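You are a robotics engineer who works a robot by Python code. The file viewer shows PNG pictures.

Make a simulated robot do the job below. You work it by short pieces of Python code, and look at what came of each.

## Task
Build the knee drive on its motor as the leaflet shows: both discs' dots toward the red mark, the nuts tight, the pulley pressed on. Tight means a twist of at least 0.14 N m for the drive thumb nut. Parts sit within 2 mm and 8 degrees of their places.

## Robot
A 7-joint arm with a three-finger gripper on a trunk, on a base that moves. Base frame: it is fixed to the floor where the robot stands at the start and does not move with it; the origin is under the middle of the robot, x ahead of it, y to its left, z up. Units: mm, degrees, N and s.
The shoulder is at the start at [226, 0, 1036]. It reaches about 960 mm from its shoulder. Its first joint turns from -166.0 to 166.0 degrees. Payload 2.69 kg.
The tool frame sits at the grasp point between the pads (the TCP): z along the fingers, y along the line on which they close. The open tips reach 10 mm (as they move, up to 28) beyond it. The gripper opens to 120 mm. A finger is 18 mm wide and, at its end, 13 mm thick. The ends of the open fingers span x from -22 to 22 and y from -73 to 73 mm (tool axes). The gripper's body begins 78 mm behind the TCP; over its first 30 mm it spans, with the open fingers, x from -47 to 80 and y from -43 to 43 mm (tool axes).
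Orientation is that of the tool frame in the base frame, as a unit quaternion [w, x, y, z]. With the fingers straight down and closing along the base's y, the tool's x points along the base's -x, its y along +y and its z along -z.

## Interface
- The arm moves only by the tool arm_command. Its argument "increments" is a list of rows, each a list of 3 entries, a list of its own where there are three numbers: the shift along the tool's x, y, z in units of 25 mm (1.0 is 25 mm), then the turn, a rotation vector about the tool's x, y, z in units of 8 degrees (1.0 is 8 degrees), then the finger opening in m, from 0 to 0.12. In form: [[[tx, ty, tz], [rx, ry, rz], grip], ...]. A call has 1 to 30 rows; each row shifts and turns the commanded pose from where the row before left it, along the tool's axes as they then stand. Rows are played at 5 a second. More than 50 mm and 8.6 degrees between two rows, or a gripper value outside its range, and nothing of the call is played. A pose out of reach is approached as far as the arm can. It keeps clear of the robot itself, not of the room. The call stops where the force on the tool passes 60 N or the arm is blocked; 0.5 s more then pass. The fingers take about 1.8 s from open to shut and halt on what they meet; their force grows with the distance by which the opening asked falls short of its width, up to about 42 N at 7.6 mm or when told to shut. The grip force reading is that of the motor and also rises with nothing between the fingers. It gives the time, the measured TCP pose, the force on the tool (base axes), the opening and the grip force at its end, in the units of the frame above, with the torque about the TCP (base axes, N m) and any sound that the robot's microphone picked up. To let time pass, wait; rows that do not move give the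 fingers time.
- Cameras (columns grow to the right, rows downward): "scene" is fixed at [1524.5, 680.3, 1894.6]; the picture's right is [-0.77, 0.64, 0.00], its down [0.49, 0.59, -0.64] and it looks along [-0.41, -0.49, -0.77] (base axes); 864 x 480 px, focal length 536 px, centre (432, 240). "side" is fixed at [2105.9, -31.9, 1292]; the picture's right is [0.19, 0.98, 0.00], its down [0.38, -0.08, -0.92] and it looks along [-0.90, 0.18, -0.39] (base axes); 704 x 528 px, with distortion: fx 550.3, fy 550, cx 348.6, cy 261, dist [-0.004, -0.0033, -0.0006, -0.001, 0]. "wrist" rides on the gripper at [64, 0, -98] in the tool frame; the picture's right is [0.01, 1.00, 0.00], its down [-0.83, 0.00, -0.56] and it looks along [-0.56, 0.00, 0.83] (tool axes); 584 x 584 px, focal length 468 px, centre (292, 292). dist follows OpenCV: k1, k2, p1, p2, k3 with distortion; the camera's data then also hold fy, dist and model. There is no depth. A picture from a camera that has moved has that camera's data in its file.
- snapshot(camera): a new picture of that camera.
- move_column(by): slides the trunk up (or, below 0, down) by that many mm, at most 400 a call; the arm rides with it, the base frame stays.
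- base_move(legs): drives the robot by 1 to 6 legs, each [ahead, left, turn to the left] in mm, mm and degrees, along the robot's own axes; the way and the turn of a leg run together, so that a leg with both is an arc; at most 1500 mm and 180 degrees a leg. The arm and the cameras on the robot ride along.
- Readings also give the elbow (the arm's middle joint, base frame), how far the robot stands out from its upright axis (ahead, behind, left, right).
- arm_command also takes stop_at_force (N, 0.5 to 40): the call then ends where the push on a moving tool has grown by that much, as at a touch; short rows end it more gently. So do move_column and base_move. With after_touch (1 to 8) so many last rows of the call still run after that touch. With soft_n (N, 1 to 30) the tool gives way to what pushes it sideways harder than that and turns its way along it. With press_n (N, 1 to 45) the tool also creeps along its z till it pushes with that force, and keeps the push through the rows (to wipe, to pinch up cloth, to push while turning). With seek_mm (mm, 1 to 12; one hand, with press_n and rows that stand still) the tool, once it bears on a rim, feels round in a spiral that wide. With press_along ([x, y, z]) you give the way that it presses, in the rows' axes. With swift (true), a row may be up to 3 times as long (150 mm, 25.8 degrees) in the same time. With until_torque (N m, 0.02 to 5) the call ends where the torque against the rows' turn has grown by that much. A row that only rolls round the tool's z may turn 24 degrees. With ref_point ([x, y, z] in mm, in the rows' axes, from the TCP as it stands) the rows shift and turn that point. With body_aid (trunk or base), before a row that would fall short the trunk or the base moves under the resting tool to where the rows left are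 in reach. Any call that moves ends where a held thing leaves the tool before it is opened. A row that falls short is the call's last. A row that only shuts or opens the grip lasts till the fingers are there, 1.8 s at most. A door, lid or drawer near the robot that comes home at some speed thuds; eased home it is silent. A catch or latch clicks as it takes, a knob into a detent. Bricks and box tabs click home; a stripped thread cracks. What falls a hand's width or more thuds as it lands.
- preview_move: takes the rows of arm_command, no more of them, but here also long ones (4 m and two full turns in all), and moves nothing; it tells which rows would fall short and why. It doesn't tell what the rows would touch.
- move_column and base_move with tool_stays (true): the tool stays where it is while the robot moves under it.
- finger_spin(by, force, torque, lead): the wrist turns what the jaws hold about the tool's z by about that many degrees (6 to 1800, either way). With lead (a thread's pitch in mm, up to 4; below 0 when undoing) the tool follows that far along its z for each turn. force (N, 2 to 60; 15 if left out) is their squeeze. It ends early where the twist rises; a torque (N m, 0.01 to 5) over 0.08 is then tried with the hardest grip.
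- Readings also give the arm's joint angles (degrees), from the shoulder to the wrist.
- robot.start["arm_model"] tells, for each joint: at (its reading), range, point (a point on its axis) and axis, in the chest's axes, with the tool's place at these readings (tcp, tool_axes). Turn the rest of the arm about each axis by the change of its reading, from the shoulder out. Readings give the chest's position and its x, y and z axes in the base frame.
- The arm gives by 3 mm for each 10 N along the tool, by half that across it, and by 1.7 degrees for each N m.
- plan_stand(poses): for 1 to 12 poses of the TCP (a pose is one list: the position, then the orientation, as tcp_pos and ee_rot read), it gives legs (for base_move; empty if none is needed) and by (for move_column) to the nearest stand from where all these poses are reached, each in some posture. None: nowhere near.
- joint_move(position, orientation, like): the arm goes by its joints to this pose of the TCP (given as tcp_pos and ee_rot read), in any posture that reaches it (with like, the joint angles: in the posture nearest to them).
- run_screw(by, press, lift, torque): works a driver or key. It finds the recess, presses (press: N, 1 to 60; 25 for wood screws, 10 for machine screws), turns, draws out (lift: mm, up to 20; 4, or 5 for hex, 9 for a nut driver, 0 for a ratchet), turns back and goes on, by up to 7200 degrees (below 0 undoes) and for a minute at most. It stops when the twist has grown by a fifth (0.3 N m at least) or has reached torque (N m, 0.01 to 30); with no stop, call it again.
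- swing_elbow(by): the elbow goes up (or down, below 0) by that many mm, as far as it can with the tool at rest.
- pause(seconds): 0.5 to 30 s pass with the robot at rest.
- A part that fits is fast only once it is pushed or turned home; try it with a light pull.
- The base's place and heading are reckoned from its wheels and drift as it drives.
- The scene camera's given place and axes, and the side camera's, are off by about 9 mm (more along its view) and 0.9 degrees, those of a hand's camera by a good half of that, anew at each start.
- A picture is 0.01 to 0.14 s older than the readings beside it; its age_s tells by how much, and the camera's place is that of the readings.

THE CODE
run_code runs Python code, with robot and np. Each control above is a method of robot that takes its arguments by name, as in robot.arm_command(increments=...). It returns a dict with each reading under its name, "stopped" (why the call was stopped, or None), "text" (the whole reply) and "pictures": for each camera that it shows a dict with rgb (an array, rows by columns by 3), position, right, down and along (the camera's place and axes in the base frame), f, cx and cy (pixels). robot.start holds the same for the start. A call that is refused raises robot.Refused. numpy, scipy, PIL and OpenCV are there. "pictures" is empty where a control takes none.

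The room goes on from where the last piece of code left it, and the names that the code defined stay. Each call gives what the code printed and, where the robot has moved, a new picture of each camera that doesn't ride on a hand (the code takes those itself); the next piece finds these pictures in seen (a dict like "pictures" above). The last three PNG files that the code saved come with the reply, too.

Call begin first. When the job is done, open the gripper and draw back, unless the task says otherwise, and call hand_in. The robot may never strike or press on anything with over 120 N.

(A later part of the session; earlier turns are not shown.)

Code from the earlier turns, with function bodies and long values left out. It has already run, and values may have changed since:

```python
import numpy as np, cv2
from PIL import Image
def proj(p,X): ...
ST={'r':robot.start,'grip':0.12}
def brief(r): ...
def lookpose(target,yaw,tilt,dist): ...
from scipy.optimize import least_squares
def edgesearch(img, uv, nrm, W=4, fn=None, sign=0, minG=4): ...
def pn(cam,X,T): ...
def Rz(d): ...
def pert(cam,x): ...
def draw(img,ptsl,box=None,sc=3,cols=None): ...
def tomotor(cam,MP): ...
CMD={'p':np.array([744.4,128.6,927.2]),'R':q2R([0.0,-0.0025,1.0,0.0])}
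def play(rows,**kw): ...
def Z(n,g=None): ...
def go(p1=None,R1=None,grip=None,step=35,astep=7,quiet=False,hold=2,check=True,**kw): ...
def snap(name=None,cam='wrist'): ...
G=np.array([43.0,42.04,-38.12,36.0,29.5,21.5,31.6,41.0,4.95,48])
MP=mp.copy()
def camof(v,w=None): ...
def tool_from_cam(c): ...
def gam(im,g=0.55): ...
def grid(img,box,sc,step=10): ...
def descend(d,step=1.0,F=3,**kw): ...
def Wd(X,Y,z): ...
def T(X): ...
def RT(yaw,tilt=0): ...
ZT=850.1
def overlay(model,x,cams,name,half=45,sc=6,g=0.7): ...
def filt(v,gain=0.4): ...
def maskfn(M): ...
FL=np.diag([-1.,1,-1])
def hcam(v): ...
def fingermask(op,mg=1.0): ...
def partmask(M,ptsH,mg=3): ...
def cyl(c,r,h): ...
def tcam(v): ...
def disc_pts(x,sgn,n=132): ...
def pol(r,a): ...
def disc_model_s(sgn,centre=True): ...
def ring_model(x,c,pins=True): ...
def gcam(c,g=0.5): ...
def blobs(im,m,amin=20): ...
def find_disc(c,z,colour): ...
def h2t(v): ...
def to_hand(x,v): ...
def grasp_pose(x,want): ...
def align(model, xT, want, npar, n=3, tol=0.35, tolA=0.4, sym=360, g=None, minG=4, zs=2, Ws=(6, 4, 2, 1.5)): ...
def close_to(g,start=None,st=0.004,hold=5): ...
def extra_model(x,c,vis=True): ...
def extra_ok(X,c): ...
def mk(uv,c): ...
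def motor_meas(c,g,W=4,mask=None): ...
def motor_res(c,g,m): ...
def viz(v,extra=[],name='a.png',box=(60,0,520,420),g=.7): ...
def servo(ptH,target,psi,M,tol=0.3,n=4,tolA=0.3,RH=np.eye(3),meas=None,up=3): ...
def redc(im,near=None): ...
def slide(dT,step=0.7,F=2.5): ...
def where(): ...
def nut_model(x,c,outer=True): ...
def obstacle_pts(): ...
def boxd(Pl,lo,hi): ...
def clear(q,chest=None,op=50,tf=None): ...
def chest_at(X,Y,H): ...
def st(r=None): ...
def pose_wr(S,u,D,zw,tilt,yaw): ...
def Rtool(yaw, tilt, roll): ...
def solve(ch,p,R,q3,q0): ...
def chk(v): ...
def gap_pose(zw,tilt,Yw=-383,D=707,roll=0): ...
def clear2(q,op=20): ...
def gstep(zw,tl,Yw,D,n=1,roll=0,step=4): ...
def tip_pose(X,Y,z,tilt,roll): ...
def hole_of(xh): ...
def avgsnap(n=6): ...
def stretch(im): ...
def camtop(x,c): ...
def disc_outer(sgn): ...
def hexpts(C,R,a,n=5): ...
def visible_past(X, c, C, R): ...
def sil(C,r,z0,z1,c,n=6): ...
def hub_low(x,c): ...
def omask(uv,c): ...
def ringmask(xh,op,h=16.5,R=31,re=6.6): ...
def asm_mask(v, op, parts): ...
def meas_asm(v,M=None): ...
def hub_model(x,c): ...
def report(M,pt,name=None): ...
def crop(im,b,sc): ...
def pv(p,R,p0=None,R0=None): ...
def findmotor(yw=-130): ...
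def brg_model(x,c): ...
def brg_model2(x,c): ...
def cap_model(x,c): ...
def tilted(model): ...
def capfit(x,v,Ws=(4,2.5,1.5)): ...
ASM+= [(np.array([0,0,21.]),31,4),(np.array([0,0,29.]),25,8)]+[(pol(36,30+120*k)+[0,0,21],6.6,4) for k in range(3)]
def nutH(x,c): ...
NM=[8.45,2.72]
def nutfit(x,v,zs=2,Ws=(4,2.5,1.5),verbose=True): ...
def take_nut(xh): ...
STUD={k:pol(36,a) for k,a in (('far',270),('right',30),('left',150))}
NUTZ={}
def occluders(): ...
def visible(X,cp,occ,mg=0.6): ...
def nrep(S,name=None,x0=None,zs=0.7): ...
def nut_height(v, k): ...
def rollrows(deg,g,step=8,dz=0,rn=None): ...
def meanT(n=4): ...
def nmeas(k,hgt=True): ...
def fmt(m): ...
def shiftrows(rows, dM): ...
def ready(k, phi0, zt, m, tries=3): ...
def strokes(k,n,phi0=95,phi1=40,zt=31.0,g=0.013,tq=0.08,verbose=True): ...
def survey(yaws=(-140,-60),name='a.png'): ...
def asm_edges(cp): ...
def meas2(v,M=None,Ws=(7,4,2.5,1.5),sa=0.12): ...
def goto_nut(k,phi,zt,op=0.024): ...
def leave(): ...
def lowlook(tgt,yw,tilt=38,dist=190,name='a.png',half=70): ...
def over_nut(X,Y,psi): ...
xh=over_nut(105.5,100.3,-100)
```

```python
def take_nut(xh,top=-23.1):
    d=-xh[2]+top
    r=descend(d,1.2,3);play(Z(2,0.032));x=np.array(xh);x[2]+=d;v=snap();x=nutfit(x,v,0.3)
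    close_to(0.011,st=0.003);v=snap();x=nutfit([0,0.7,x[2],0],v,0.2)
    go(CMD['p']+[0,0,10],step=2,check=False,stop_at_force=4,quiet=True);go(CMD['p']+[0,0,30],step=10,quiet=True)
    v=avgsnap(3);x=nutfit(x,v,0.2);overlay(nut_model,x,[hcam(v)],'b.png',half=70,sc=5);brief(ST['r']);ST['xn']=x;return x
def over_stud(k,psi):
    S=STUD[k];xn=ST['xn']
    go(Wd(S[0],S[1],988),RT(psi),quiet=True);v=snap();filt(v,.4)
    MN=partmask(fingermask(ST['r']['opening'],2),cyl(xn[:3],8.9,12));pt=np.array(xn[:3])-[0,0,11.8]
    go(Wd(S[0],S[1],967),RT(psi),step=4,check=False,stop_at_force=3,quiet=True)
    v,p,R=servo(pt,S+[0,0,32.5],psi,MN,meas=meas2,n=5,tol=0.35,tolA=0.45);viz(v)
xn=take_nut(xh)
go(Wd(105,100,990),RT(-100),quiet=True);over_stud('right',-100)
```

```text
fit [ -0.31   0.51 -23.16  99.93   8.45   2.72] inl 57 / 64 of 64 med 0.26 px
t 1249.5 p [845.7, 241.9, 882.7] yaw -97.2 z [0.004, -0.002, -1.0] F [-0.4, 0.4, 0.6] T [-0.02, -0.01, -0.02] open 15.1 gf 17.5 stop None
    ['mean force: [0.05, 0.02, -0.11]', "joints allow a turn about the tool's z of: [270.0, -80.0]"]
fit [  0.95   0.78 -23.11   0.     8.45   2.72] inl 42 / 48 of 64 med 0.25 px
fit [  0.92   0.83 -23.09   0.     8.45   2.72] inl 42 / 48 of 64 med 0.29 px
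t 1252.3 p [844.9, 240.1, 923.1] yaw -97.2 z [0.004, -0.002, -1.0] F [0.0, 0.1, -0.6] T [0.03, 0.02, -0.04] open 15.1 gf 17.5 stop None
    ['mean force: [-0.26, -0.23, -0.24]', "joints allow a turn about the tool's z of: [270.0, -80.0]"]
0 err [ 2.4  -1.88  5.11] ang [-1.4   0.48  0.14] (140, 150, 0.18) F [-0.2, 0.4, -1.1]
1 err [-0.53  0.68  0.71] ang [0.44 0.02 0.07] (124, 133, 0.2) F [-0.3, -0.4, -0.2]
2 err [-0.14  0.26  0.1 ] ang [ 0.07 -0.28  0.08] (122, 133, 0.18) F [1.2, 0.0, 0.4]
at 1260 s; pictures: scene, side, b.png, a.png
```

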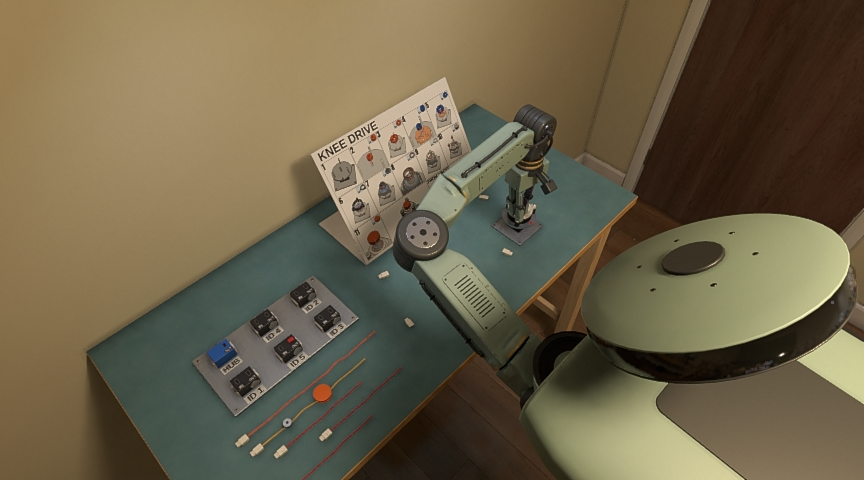

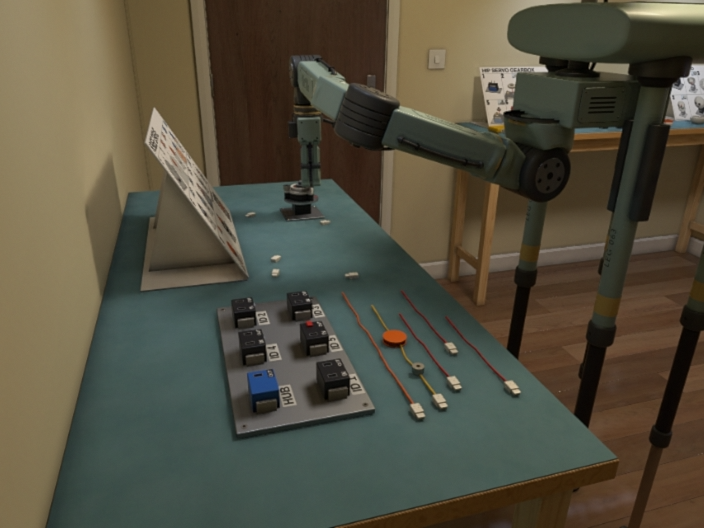

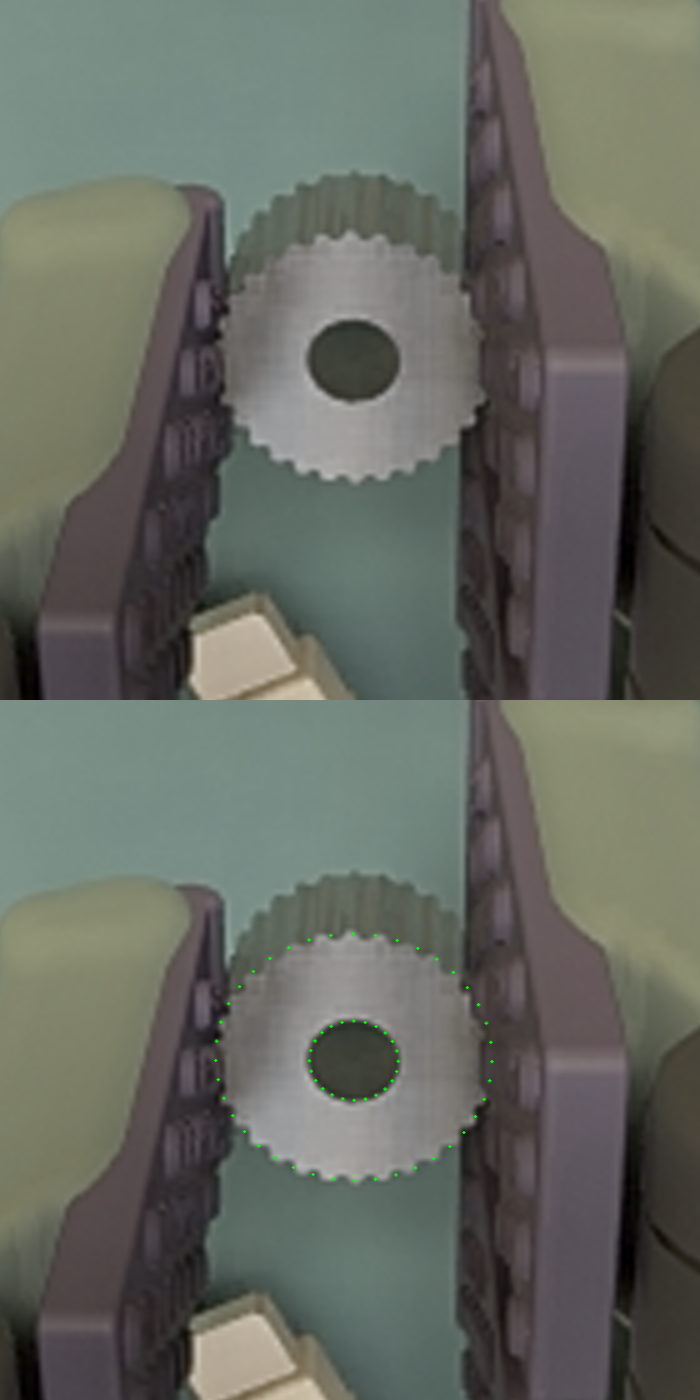

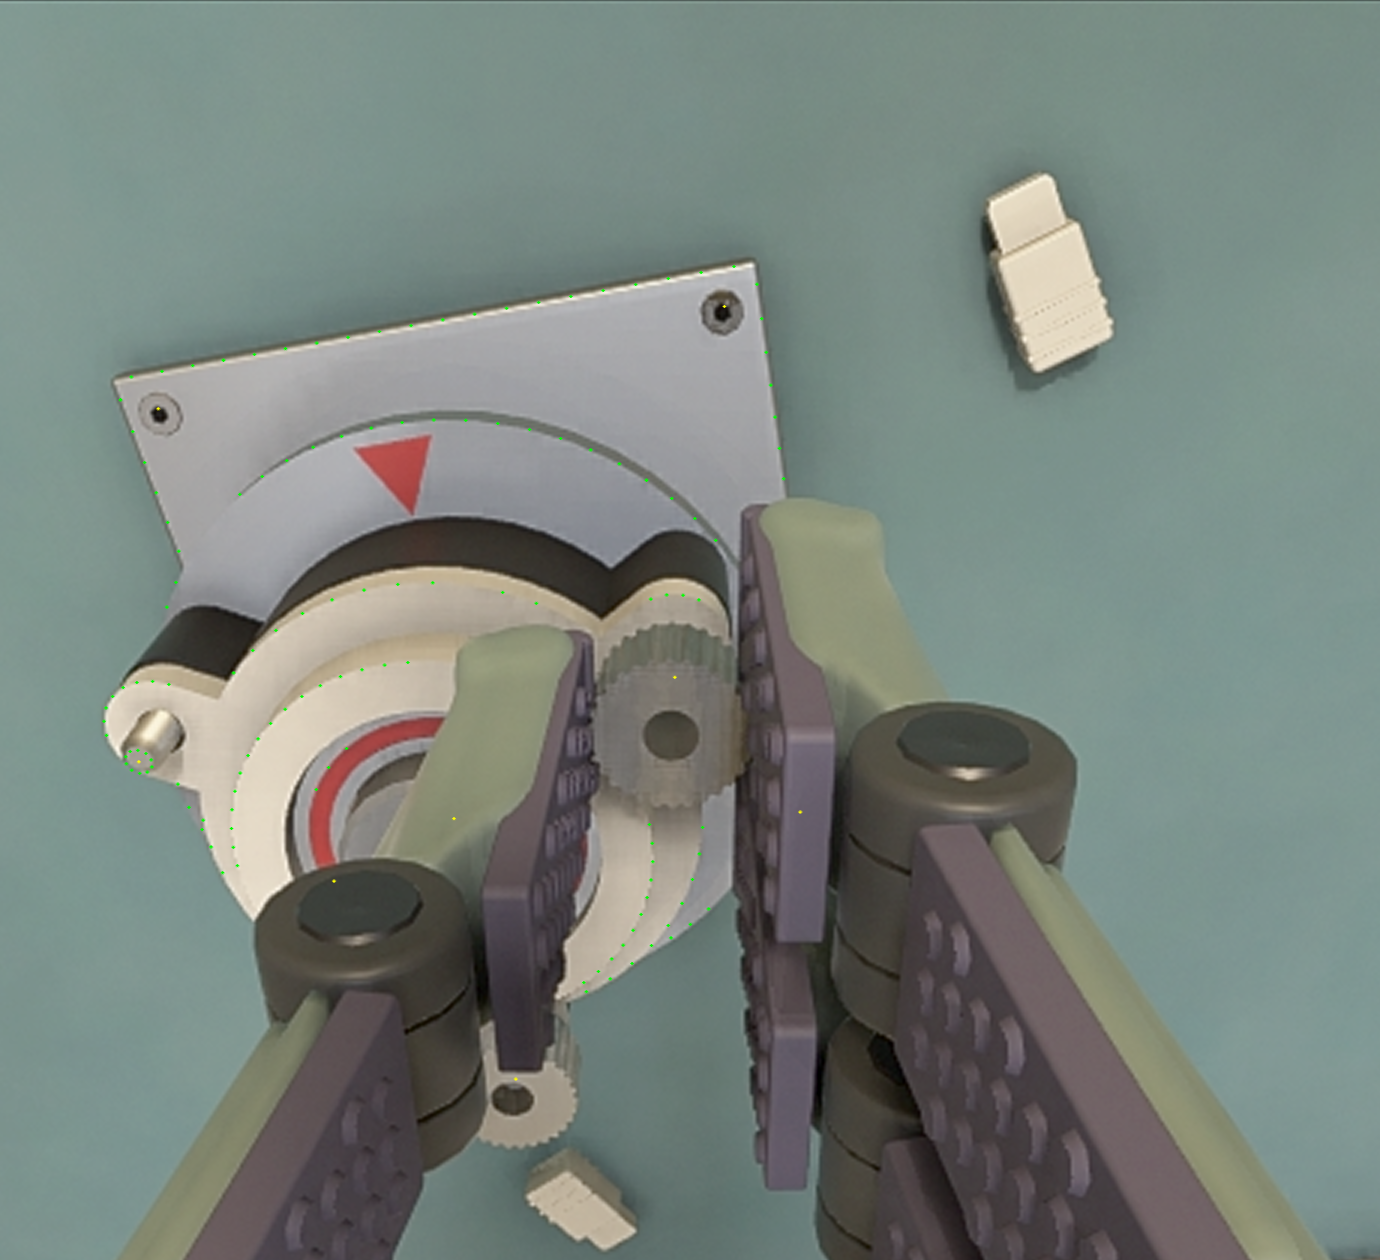

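```python
v=avgsnap(3);MN=partmask(fingermask(ST['r']['opening'],2),cyl(xn[:3],8.9,12));pt=np.array(xn[:3])-[0,0,11.8]
for f,kw in ((meas_asm,{}),(meas2,{}),(meas2,dict(sa=0.4))):
    p,R,x,q=f(v,MN,**kw);print(p+R@pt-STUD['right'],np.degrees(R[:2,2]),x,q)
viz(v)
```

```text
[-0.21 -0.03 33.48] [-0.7  -1.12] [ 0.6  -0.44  1.   -0.06  0.02  0.08] (71, 71, 'BC')
[-0.2   0.31 32.65] [-0.33 -0.04] [ 1.48  2.57 -1.11 -1.14  0.4   0.12 -0.07 -0.07 -0.18 -0.11  0.3 ] (122, 133, 0.17)
[-0.15  0.3  32.63] [-0.3  -0.06] [ 1.56  2.52 -1.12 -1.12  0.42  0.15 -0.02 -0.09 -0.14 -0.08  0.25] (120, 132, 0.18)
at 1260 s; pictures: a.png
```

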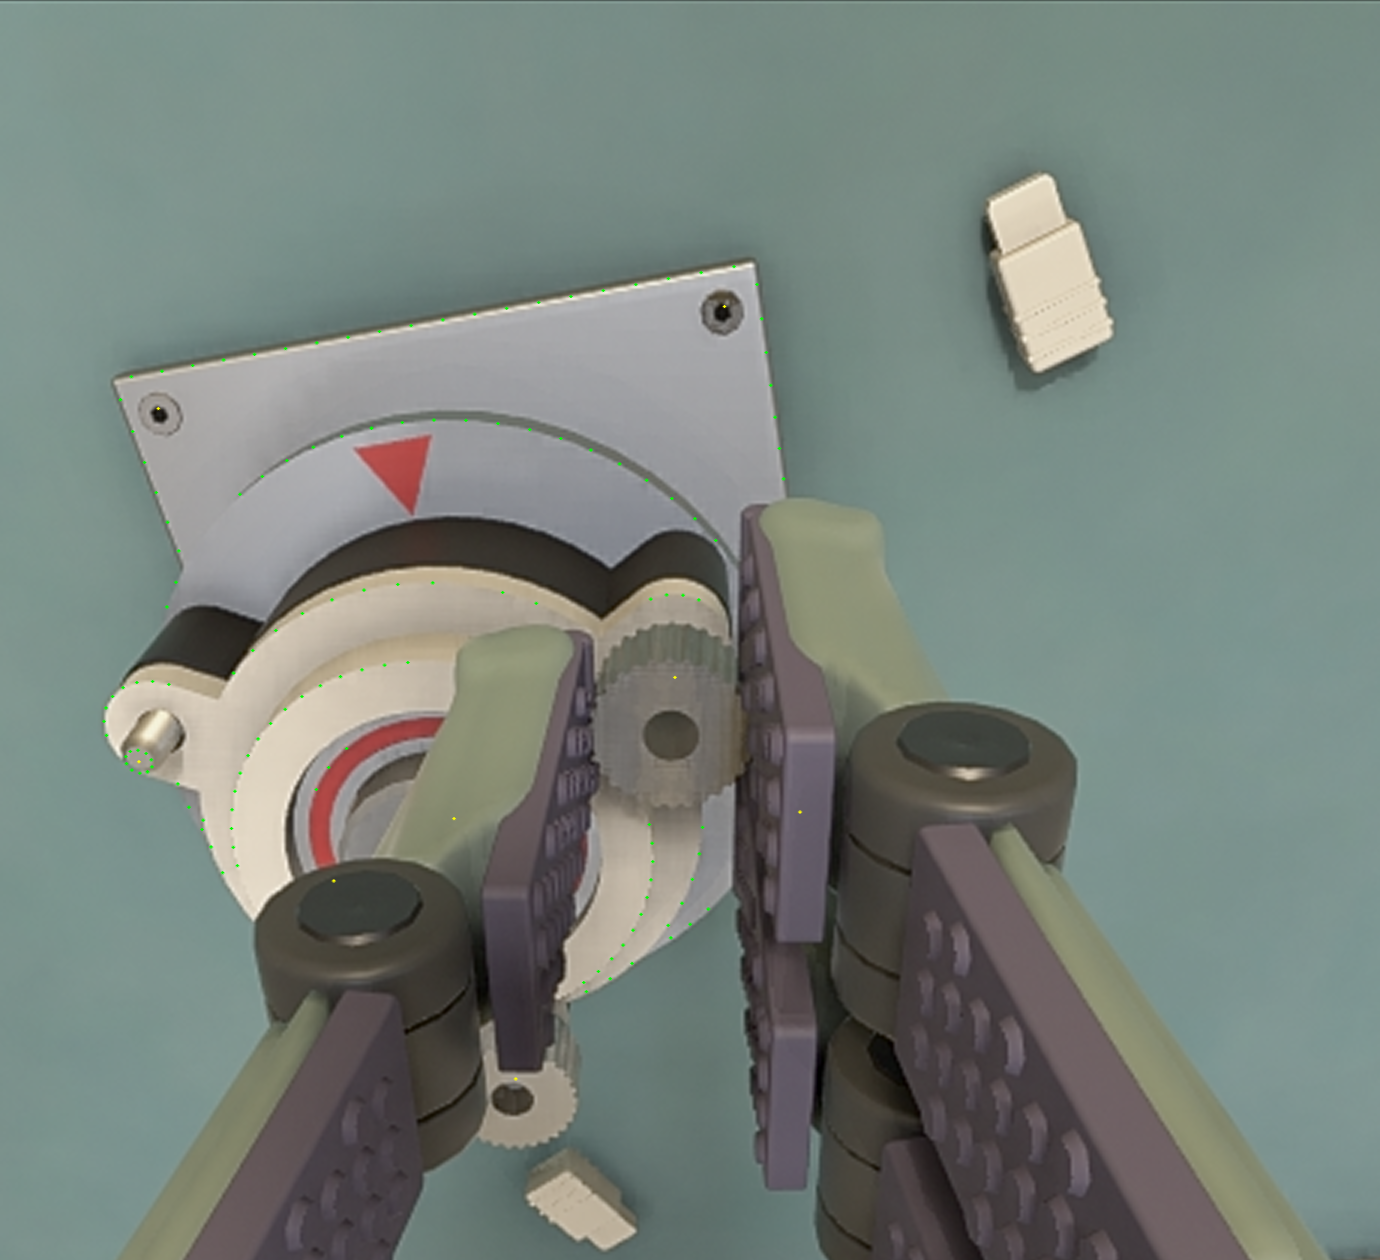

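```python
def meas2(v,M=None,Ws=(7,4,2.5,1.5),sa=0.1):
    c0=tomotor(camof(v),MP);x=np.zeros(11);img=gam(v['rgb'],.7);op=v['r']['opening']
    MM=fingermask(op,2)
    if M is not None: MM=MM|M
    MA=MM|asm_mask(v,op,ASM+[(STUD[k]+[0,0,z],9,12) for k,z in NUTZ.items()]+ST.get('occ',[]))
    X,Tg,gi=asm_edges(c0['position']);s=X[:,2]>5;X,Tg,gi=X[s],Tg[s],gi[s];mk=maskfn(MM)
    def XX(y):
        P=X.copy();P[gi==1]=P[gi==1]@Rz(y[8]).T+[y[6],y[7],0];P[gi==2]+=[y[9],y[10],0];return P
    for W in Ws:
        c=pert(c0,x[:6]);uv,n=pn(c,XX(x),Tg);d,b,ok=edgesearch(img,uv,n,W,minG=3);ok&=mk(uv)&(uv[:,1]<520);q=uv+d[:,None]*n
        mm=motor_meas(c,G,max(W,2),maskfn(MA));fs=max(1.2,W/1.5)
        def data(y):
            c=pert(c0,y[:6]);return np.concatenate([((proj(c,XX(y))-q)*n).sum(1)[ok]/0.4,motor_res(c,G,mm)])
        def rs(y):
            e=data(y);return np.concatenate([np.sign(e)*fs*np.sqrt(np.log1p((e/fs)**2)+1e-12),y[:3]/2,y[3:6]/sa,y[6:]/0.3])
        x=least_squares(rs,x).x
    c=pert(c0,x[:6]);p,R=tool_from_cam(c);v['c']=c;v['m']={'X':np.vstack([XX(x),mm['X']]),'ok':np.concatenate([ok,mm['ok']])};e=data(x)*0.4
    return p,R@FL,x,(int((np.abs(e)<0.8).sum()),len(e),round(float(np.median(np.abs(e))),2),''.join(mm['scr']))
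p,R,x,q=meas2(v,MN);print(p+R@pt-STUD['right'],np.degrees(R[:2,2]),x,q)
v,p,R=servo(pt,STUD['right']+[0,0,32.5],-100,MN,meas=meas2,n=5,tol=0.35,tolA=0.45);viz(v)
```

```text
[-0.21 -0.03 33.41] [-0.7  -1.12] [ 0.61 -0.42  0.93 -0.06  0.03  0.09 -0.15 -0.44 -0.3  -0.1   0.03] (139, 143, 0.09, 'BC')
0 err [-0.21 -0.04  0.92] ang [ 1.12 -0.7   0.05] (139, 142, 0.08, 'BC') F [1.2, 0.0, 0.4]
1 err [ 0.08 -1.12 -0.88] ang [-0.28  0.01  0.1 ] (144, 148, 0.09, 'BC') F [0.6, -0.4, -0.7]
2 err [-0.08  0.47  0.32] ang [ 0.07  0.32 -0.42] (132, 134, 0.08, 'BC') F [-0.3, -0.1, 0.4]
3 err [0.13 0.52 0.54] ang [ 0.11 -0.35  0.07] (137, 139, 0.1, 'BC') F [-0.3, 0.1, -0.3]
4 err [-0.25  0.06  0.12] ang [-0.24 -0.02  0.08] (139, 142, 0.09, 'BC') F [0.1, 0.1, -0.1]
at 1267 s; pictures: scene, side, a.png
```

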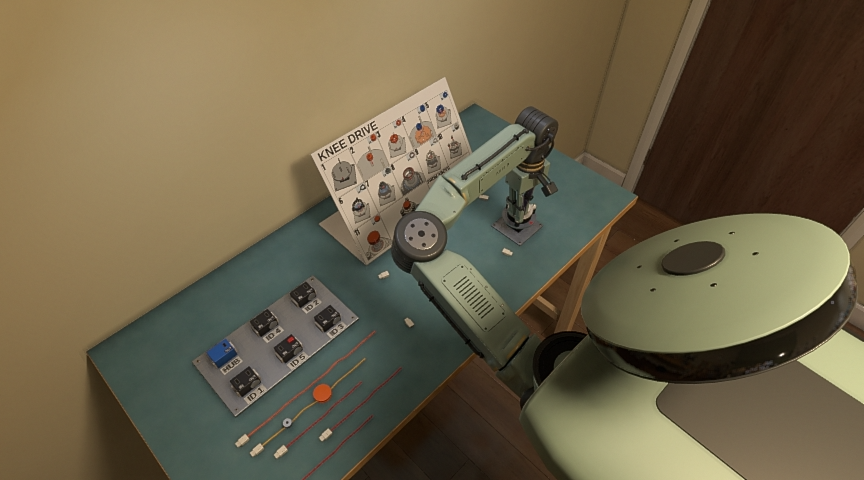

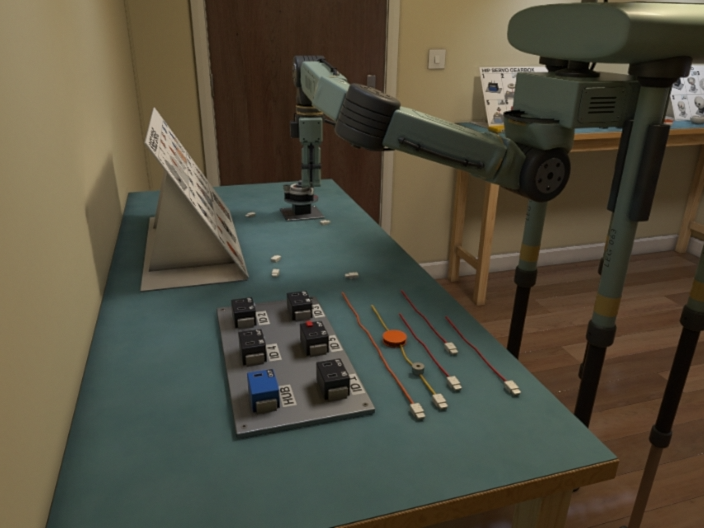

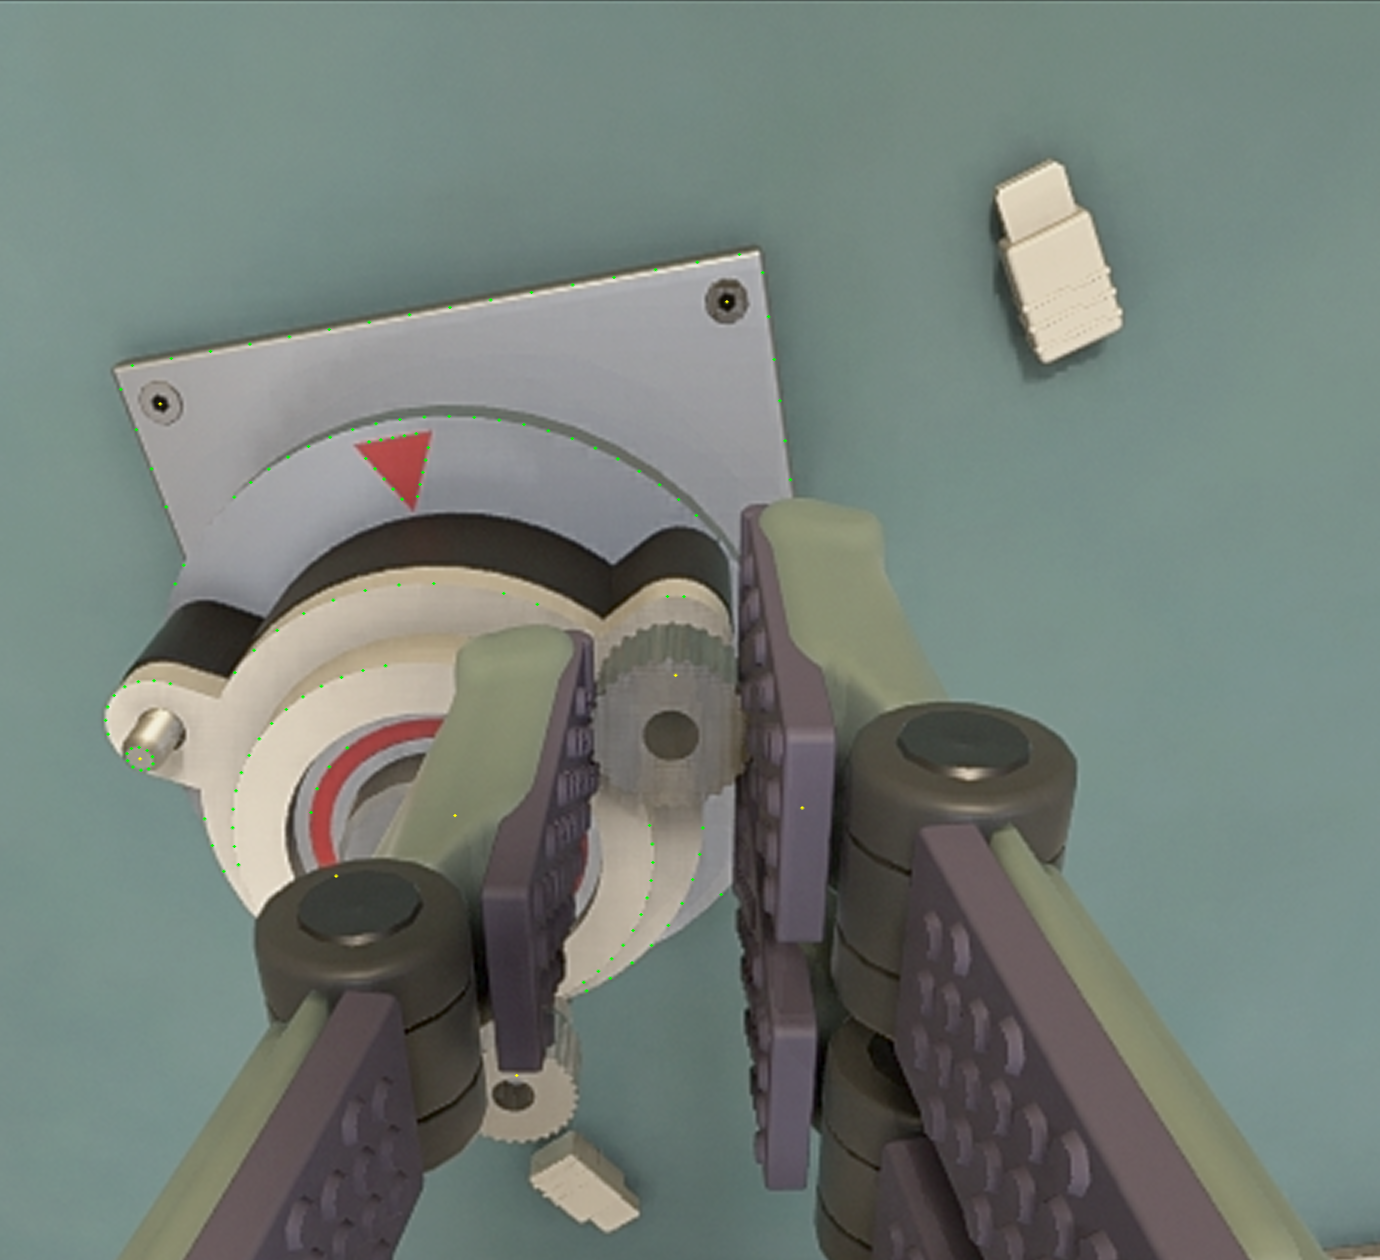

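```python
S=STUD['right']
r=descend(8.4,0.6,3);brief(r);o=nrep(S,'a.png',zs=0.2)
```

```text
t 1270.0 p [773.7, 156.8, 952.0] yaw -97.4 z [0.003, -0.003, -1.0] F [-0.5, 0.4, 2.6] T [-0.01, -0.02, 0.0] open 15.1 gf 17.6 stop None
    ["joints allow a turn about the tool's z of: [250.0, -90.0]"]
tips 31.44 hand [-0.7   0.62] psi -99.9 tilt [-0.01  0.25] nutH [  0.86   0.8  -23.1 ] nut top [-0.06 -0.35 36.34] (133, 138, 0.07, 'BC') F [-0.5, 0.4, 2.6] T [-0.01, -0.02, 0.0] op 15.1 17.6 None
at 1270 s; pictures: scene, side, a.png
```

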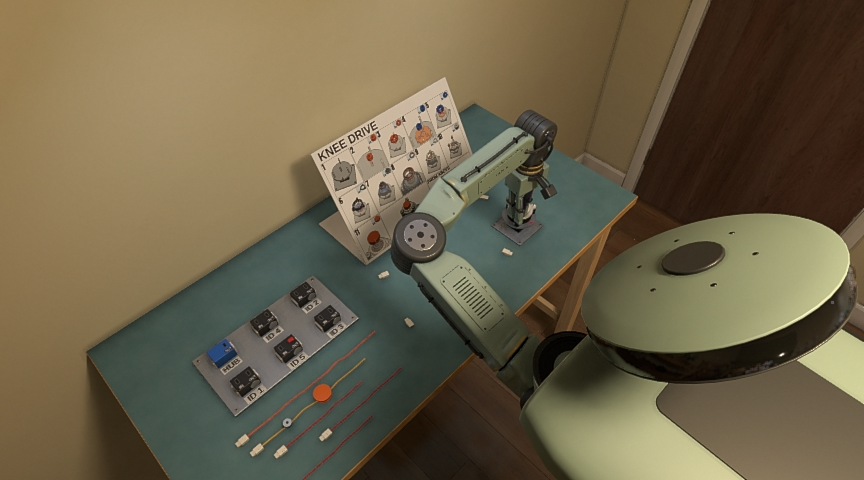

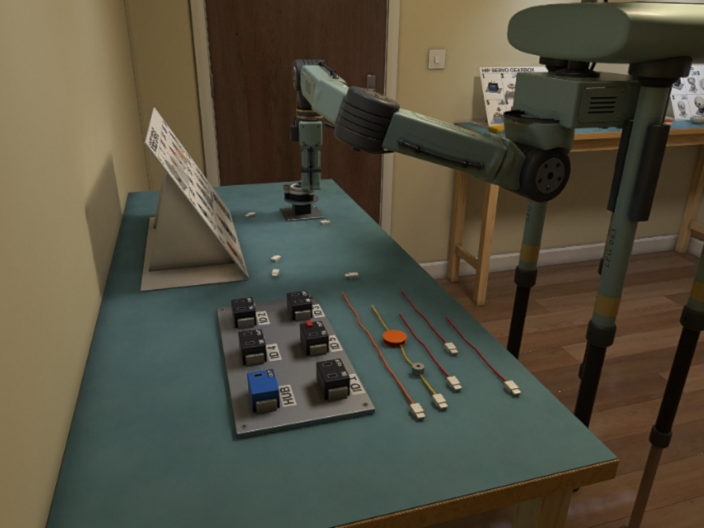

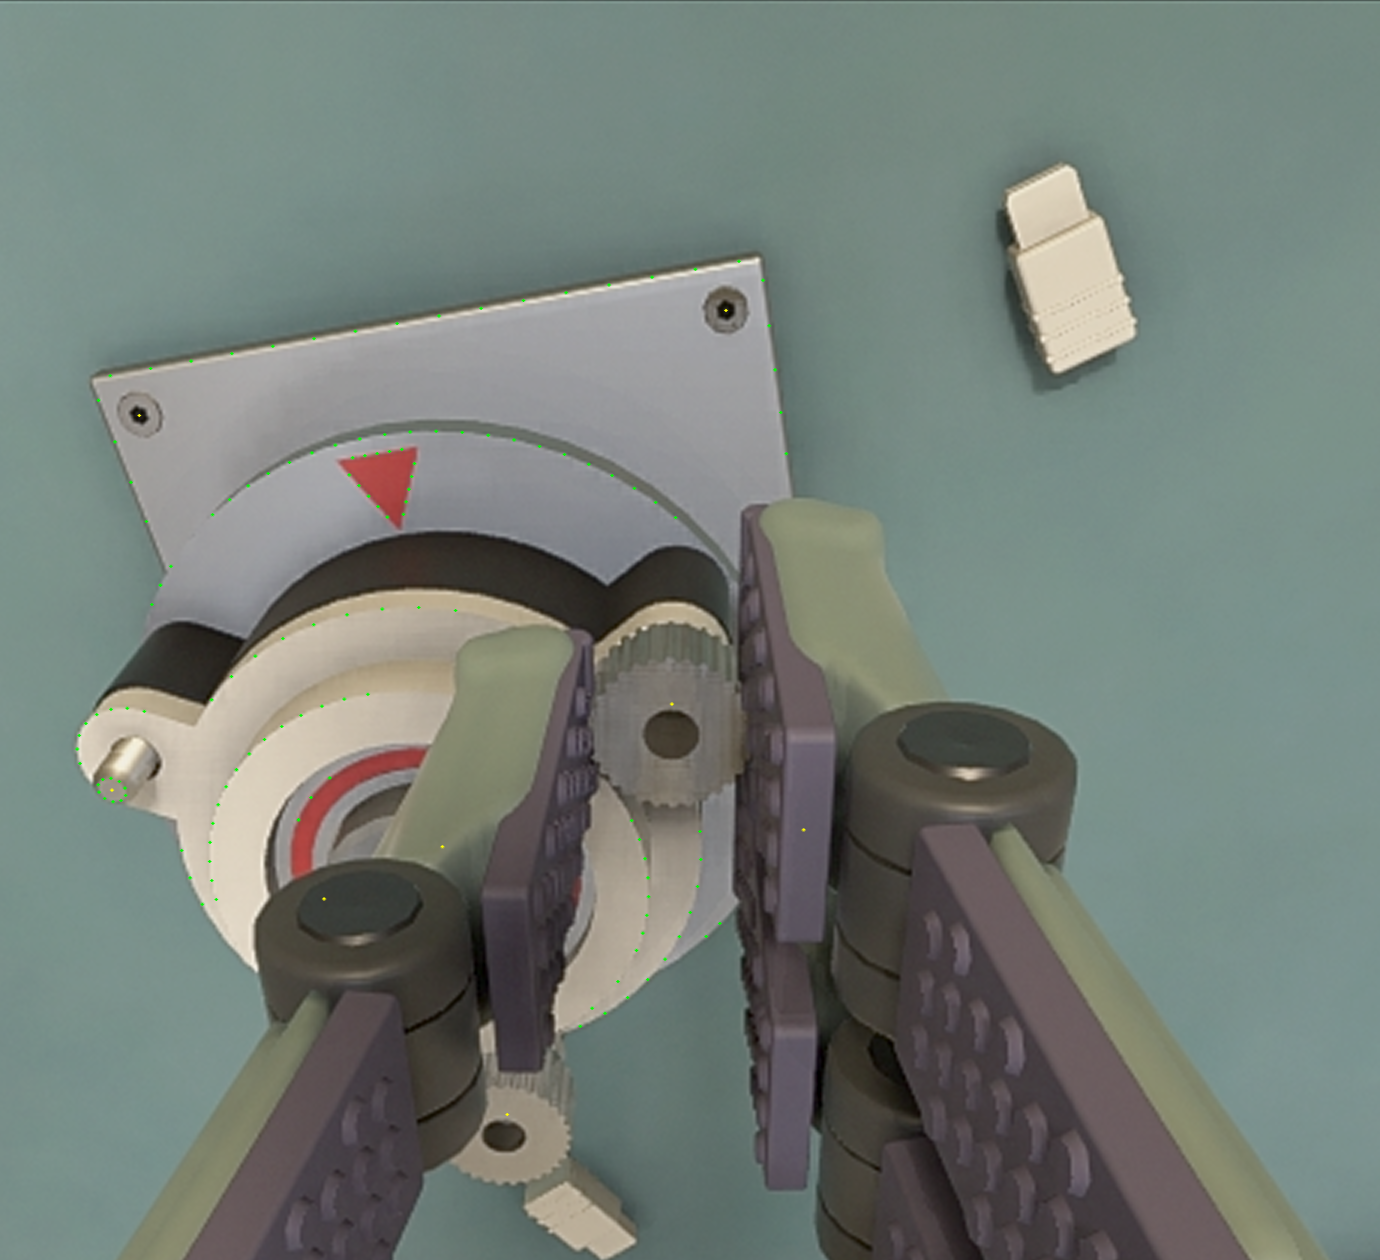

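```python
r=play(rollrows(55,0.011,6,rn=np.array([-0.86,0.8,0])),until_torque=0.08);brief(r);ST['turn']=55;NUTZ['right']=36.6
import time;t0=time.time()
r=strokes('right',13,phi0=-41,phi1=-95,zt=31.5,g=0.012);m=nmeas('right');print(fmt(m),time.time()-t0);viz(m['v'])
```

```text
t 1272.4 p [774.1, 157.2, 951.8] yaw -152.6 z [-0.003, -0.005, -1.0] F [-1.2, -4.0, 2.4] T [-0.08, 0.07, -0.01] open 15.1 gf 17.8 stop None
    ["joints allow a turn about the tool's z of: [200.0, -150.0]"]
e [-0.   -0.22] tips 31.42 phi -40.5 nut 36.78 q (139, 143, 0.08, 'BC') | op 15.9 16.5 15.9 F [-1.8, 0.8, -0.1] T [0.03, 0.05, 0.02] turn 110 None
e [0.66 0.17] tips 31.86 phi -41.3 nut 36.76 q (134, 146, 0.08, 'BC') | op 15.3 15.7 15.3 F [0.0, 0.8, 0.2] T [0.04, 0.0, 0.04] turn 163 None
e [-0.15 -0.14] tips 31.65 phi -41.0 nut 36.58 q (136, 140, 0.08, 'BC') | op 16.2 15.9 16.2 F [-1.7, 1.2, -0.4] T [0.02, 0.02, 0.01] turn 217 None
e [-0.51 -0.03] tips 31.86 phi -41.3 nut 36.34 q (140, 143, 0.08, 'BC') | op 15.2 13.5 15.2 F [0.9, 0.2, -0.3] T [-0.02, -0.01, 0.01] turn 271 None
e [0.28 0.48] tips 31.17 phi -41.2 nut 36.26 q (136, 141, 0.08, 'BC') | op 15.9 15.3 15.5 F [-2.7, 1.3, -0.1] T [0.01, 0.07, 0.03] turn 324 None
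e [ 0.37 -0.18] tips 31.96 phi -41.0 nut 36.16 q (138, 143, 0.11, 'BC') | op 15.3 16.0 15.3 F [1.5, 0.7, -0.2] T [0.01, -0.03, 0.02] turn 378 None
e [-0.16 -0.09] tips 31.58 phi -41.1 nut 36.02 q (138, 143, 0.09, 'BC') | op 16.2 14.4 16.2 F [-0.8, 0.0, 0.0] T [0.07, 0.05, 0.02] turn 432 None
e [-0.07 -0.34] tips 31.15 phi -40.8 nut 35.85 q (136, 140, 0.09, 'BC') | op 15.5 13.6 15.5 F [0.6, -0.4, 0.5] T [0.05, -0.01, 0.01] turn 487 None
e [-0.14 -0.24] tips 31.76 phi -41.0 nut 35.90 q (140, 145, 0.08, 'BC') | op 16.2 15.9 16.2 F [-1.6, 2.6, 0.0] T [0.02, 0.03, 0.0] turn 540 None
e [-0.06  0.17] tips 31.52 phi -40.7 nut 35.65 q (135, 145, 0.09, 'BC') | op 15.1 15.1 15.1 F [-0.3, -0.2, -0.5] T [0.05, 0.0, 0.0] turn 595 None
e [-0.3  -0.28] tips 31.53 phi -40.9 nut 35.44 q (139, 145, 0.09, 'BC') | op 16.0 16.2 16.0 F [0.3, -0.2, 0.5] T [0.06, -0.04, 0.03] turn 649 None
e [-0.22 -0.06] tips 31.32 phi -40.6 nut 35.13 q (136, 141, 0.1, 'BC') | op 15.2 13.9 15.2 F [-0.2, 2.3, 0.8] T [0.1, 0.08, 0.04] turn 704 None
e [-0.66 -0.42] tips 31.03 phi -40.7 nut 35.22 q (142, 146, 0.09, 'BC') | op 15.9 16.3 15.9 F [-2.8, 2.6, -1.0] T [0.05, 0.07, 0.02] turn 759 None
e [-0.04 -0.21] tips 30.62 phi -95.0 nut 35.01 q (67, 68, 0.12, 'CD') 237.9016559123993
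at 1375 s; pictures: scene, side, a.png
```

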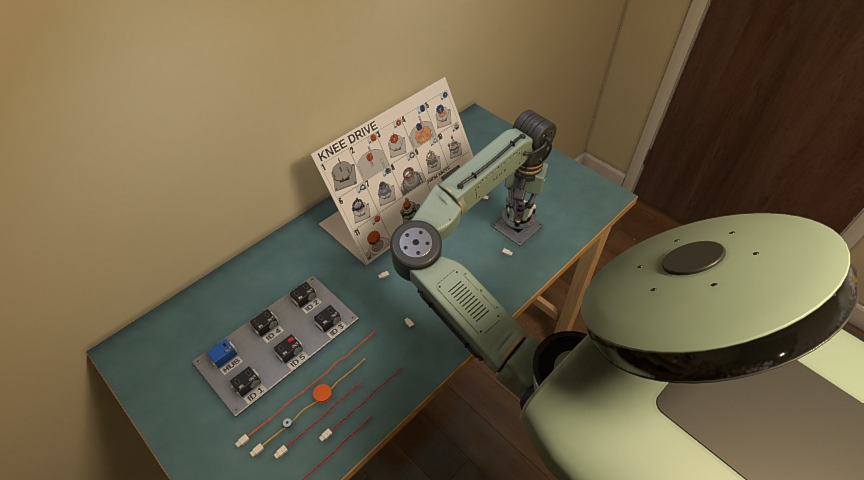

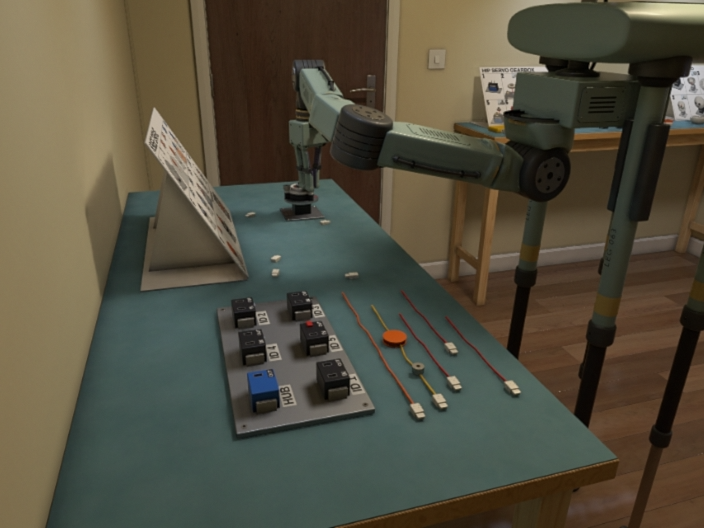

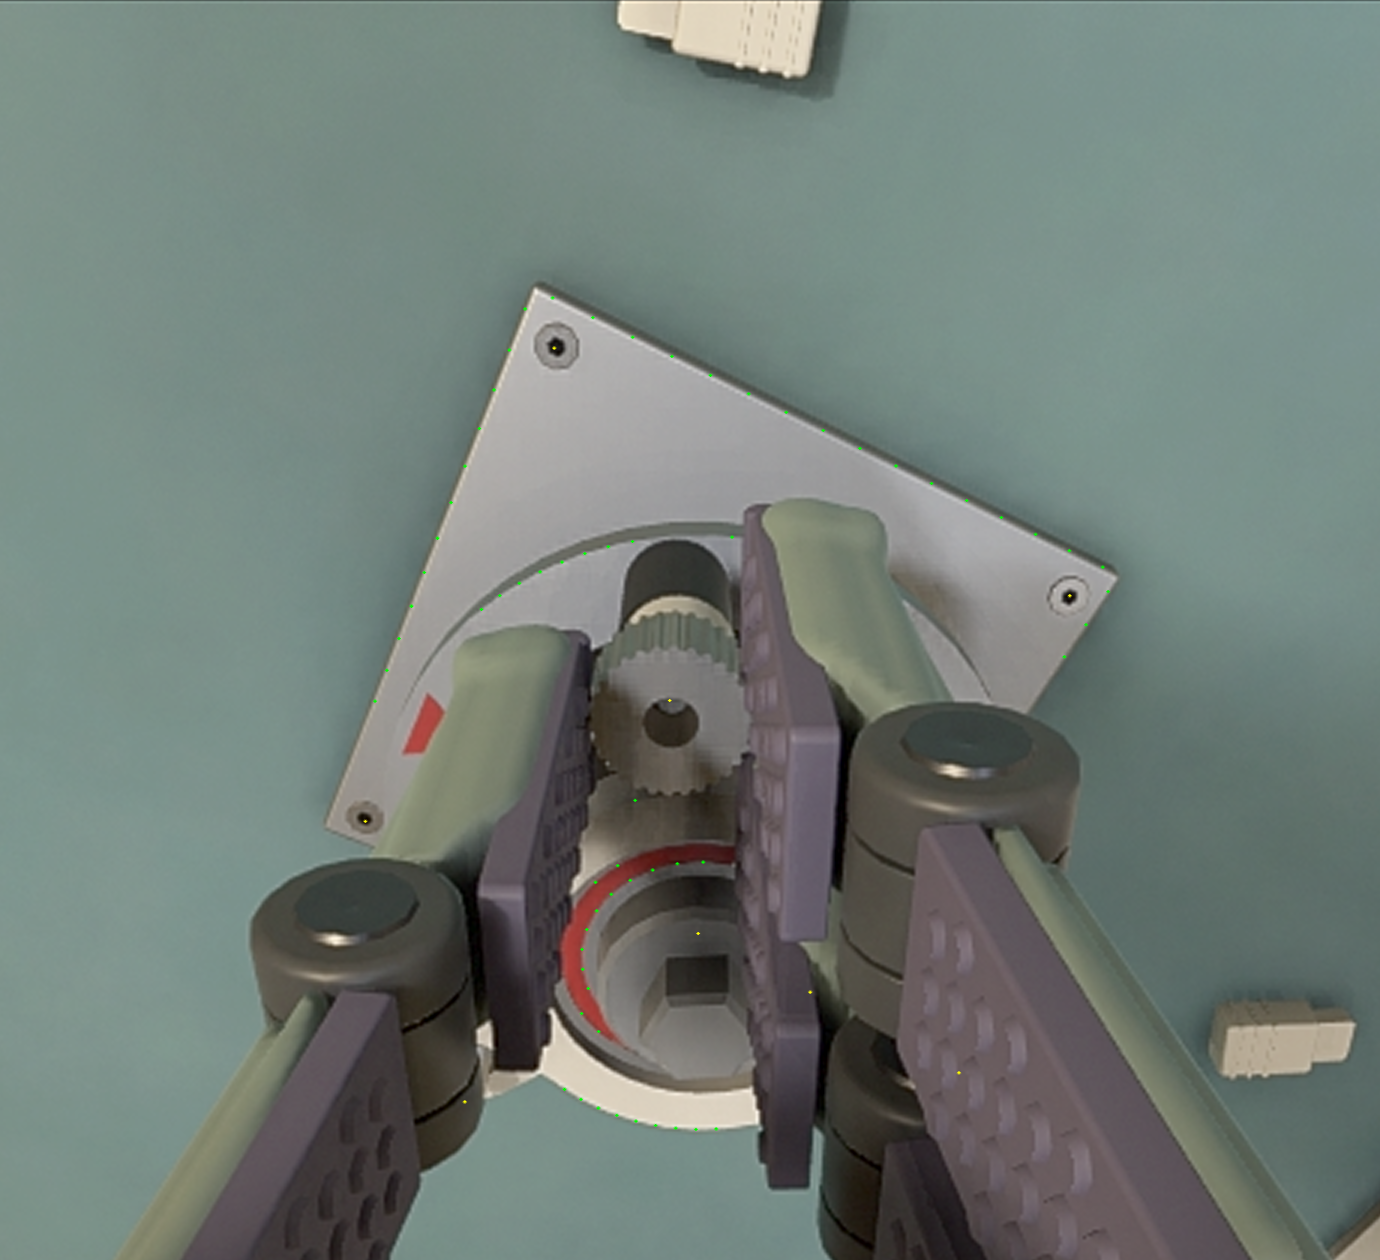

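```python
r=strokes('right',14,phi0=-41,phi1=-95,zt=31.3,g=0.012); m=nmeas('right'); print(fmt(m))
```

```text
e [-0.01 -0.57] tips 31.58 phi -40.9 nut 35.28 q (137, 142, 0.09, 'BC') | op 16.5 18.5 16.5 F [-3.1, -2.4, -0.5] T [-0.08, 0.06, 0.03] turn 813 None
e [-0.29  0.21] tips 31.27 phi -41.0 nut 35.18 q (138, 142, 0.08, 'BC') | op 16.0 16.0 16.0 F [0.2, 0.3, 0.1] T [0.0, 0.0, 0.02] turn 867 None
e [-0.01  0.34] tips 31.86 phi -40.8 nut 34.93 q (138, 143, 0.08, 'BC') | op 15.1 16.0 15.1 F [-1.0, 1.7, -0.6] T [0.05, 0.05, 0.01] turn 922 None
e [ 0.27 -0.  ] tips 31.30 phi -40.6 nut 34.73 q (136, 140, 0.1, 'BC') | op 16.1 15.7 16.1 F [0.2, 2.0, 0.5] T [0.03, 0.04, 0.04] turn 976 None
e [ 0.23 -0.09] tips 31.32 phi -40.8 nut 34.62 q (134, 147, 0.09, 'BC') | op 15.5 13.2 15.5 F [0.6, 0.0, 0.9] T [-0.02, 0.01, 0.02] turn 1030 None
e [-0.33  0.35] tips 31.03 phi -40.9 nut 34.44 q (137, 142, 0.09, 'BC') | op 16.1 15.8 16.1 F [0.6, 0.7, 0.2] T [0.01, 0.01, -0.01] turn 1084 None
e [-0.18 -0.39] tips 31.37 phi -40.9 nut 34.46 q (140, 147, 0.08, 'BC') | op 15.3 14.6 15.3 F [0.9, 1.2, 1.0] T [-0.01, 0.01, 0.02] turn 1139 None
e [0.02 0.44] tips 31.50 phi -40.9 nut 34.35 q (133, 139, 0.09, 'BC') | op 16.1 16.0 16.1 F [-0.4, 0.2, 0.0] T [0.0, 0.01, 0.01] turn 1192 None
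e [ 0.18 -0.38] tips 30.90 phi -41.0 nut 34.24 q (135, 140, 0.09, 'BC') | op 15.0 15.8 15.0 F [-2.6, 2.1, 0.4] T [0.03, 0.01, 0.02] turn 1246 None
e [-0.05  0.07] tips 31.69 phi -40.9 nut 34.07 q (141, 146, 0.1, 'BC') | op 16.2 16.9 16.2 F [-0.4, 0.0, -0.3] T [-0.01, -0.03, 0.01] turn 1300 None
e [-0.12 -0.41] tips 31.28 phi -40.8 nut 33.96 q (144, 156, 0.1, 'BC') | op 15.0 15.7 15.0 F [-2.1, 1.6, -0.1] T [0.04, 0.1, 0.05] turn 1355 None
e [ 0.1  -0.28] tips 31.32 phi -40.9 nut 33.93 q (139, 145, 0.09, 'BC') | op 15.9 15.4 15.2 F [0.1, 1.4, -0.6] T [0.0, -0.02, -0.05] turn 1406 stopped in row 7: the torque grew by the amount asked; the commanded p
e [0.38 0.33] tips 31.56 phi -91.7 nut 33.80 q (65, 65, 0.06, 'CD')
at 1459 s; pictures: scene, side
```

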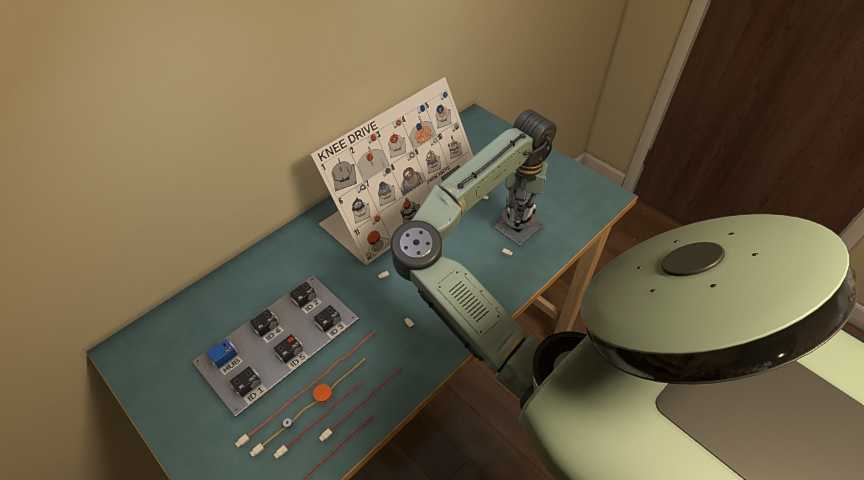

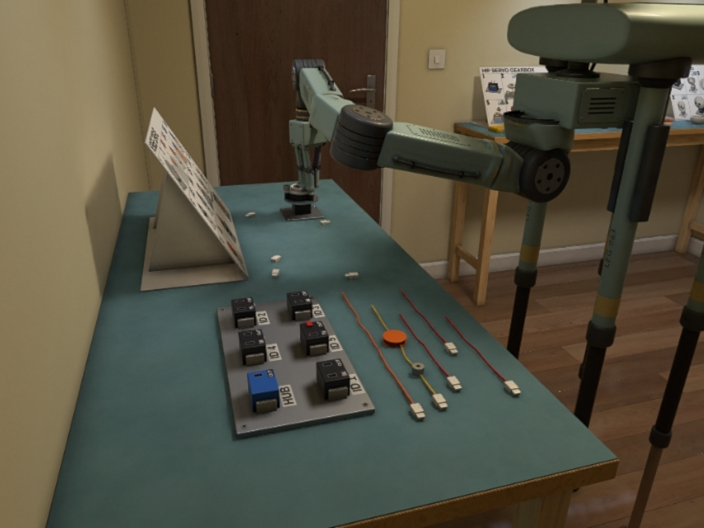

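```python
NUTZ['right']=33.8
leave();go(Wd(31,18,1000),quiet=True);go(Wd(350,20,1000),RT(-150),quiet=True,grip=0.08);go(Wd(700,10,990),RT(-180),quiet=True)
go(Wd(710,10,940),RT(-180),quiet=True);v=avgsnap(3);filt(v,.4);PV=[v]
Image.fromarray(grid(gam(v['rgb'],.7),(100,0,500,500),3,20)).save('a.png');brief(ST['r'])
```

```text
t 1470.4 p [1455.9, 180.4, 939.8] yaw -177.5 z [-0.002, -0.0, -1.0] F [0.1, 0.0, 0.6] T [0.01, 0.01, -0.01] open 79.7 gf 0.1 stop None
    ['mean force: [0.66, -0.39, -0.85]', "joints allow a turn about the tool's z of: [90.0, -130.0]"]
at 1470 s; pictures: scene, side, a.png
```

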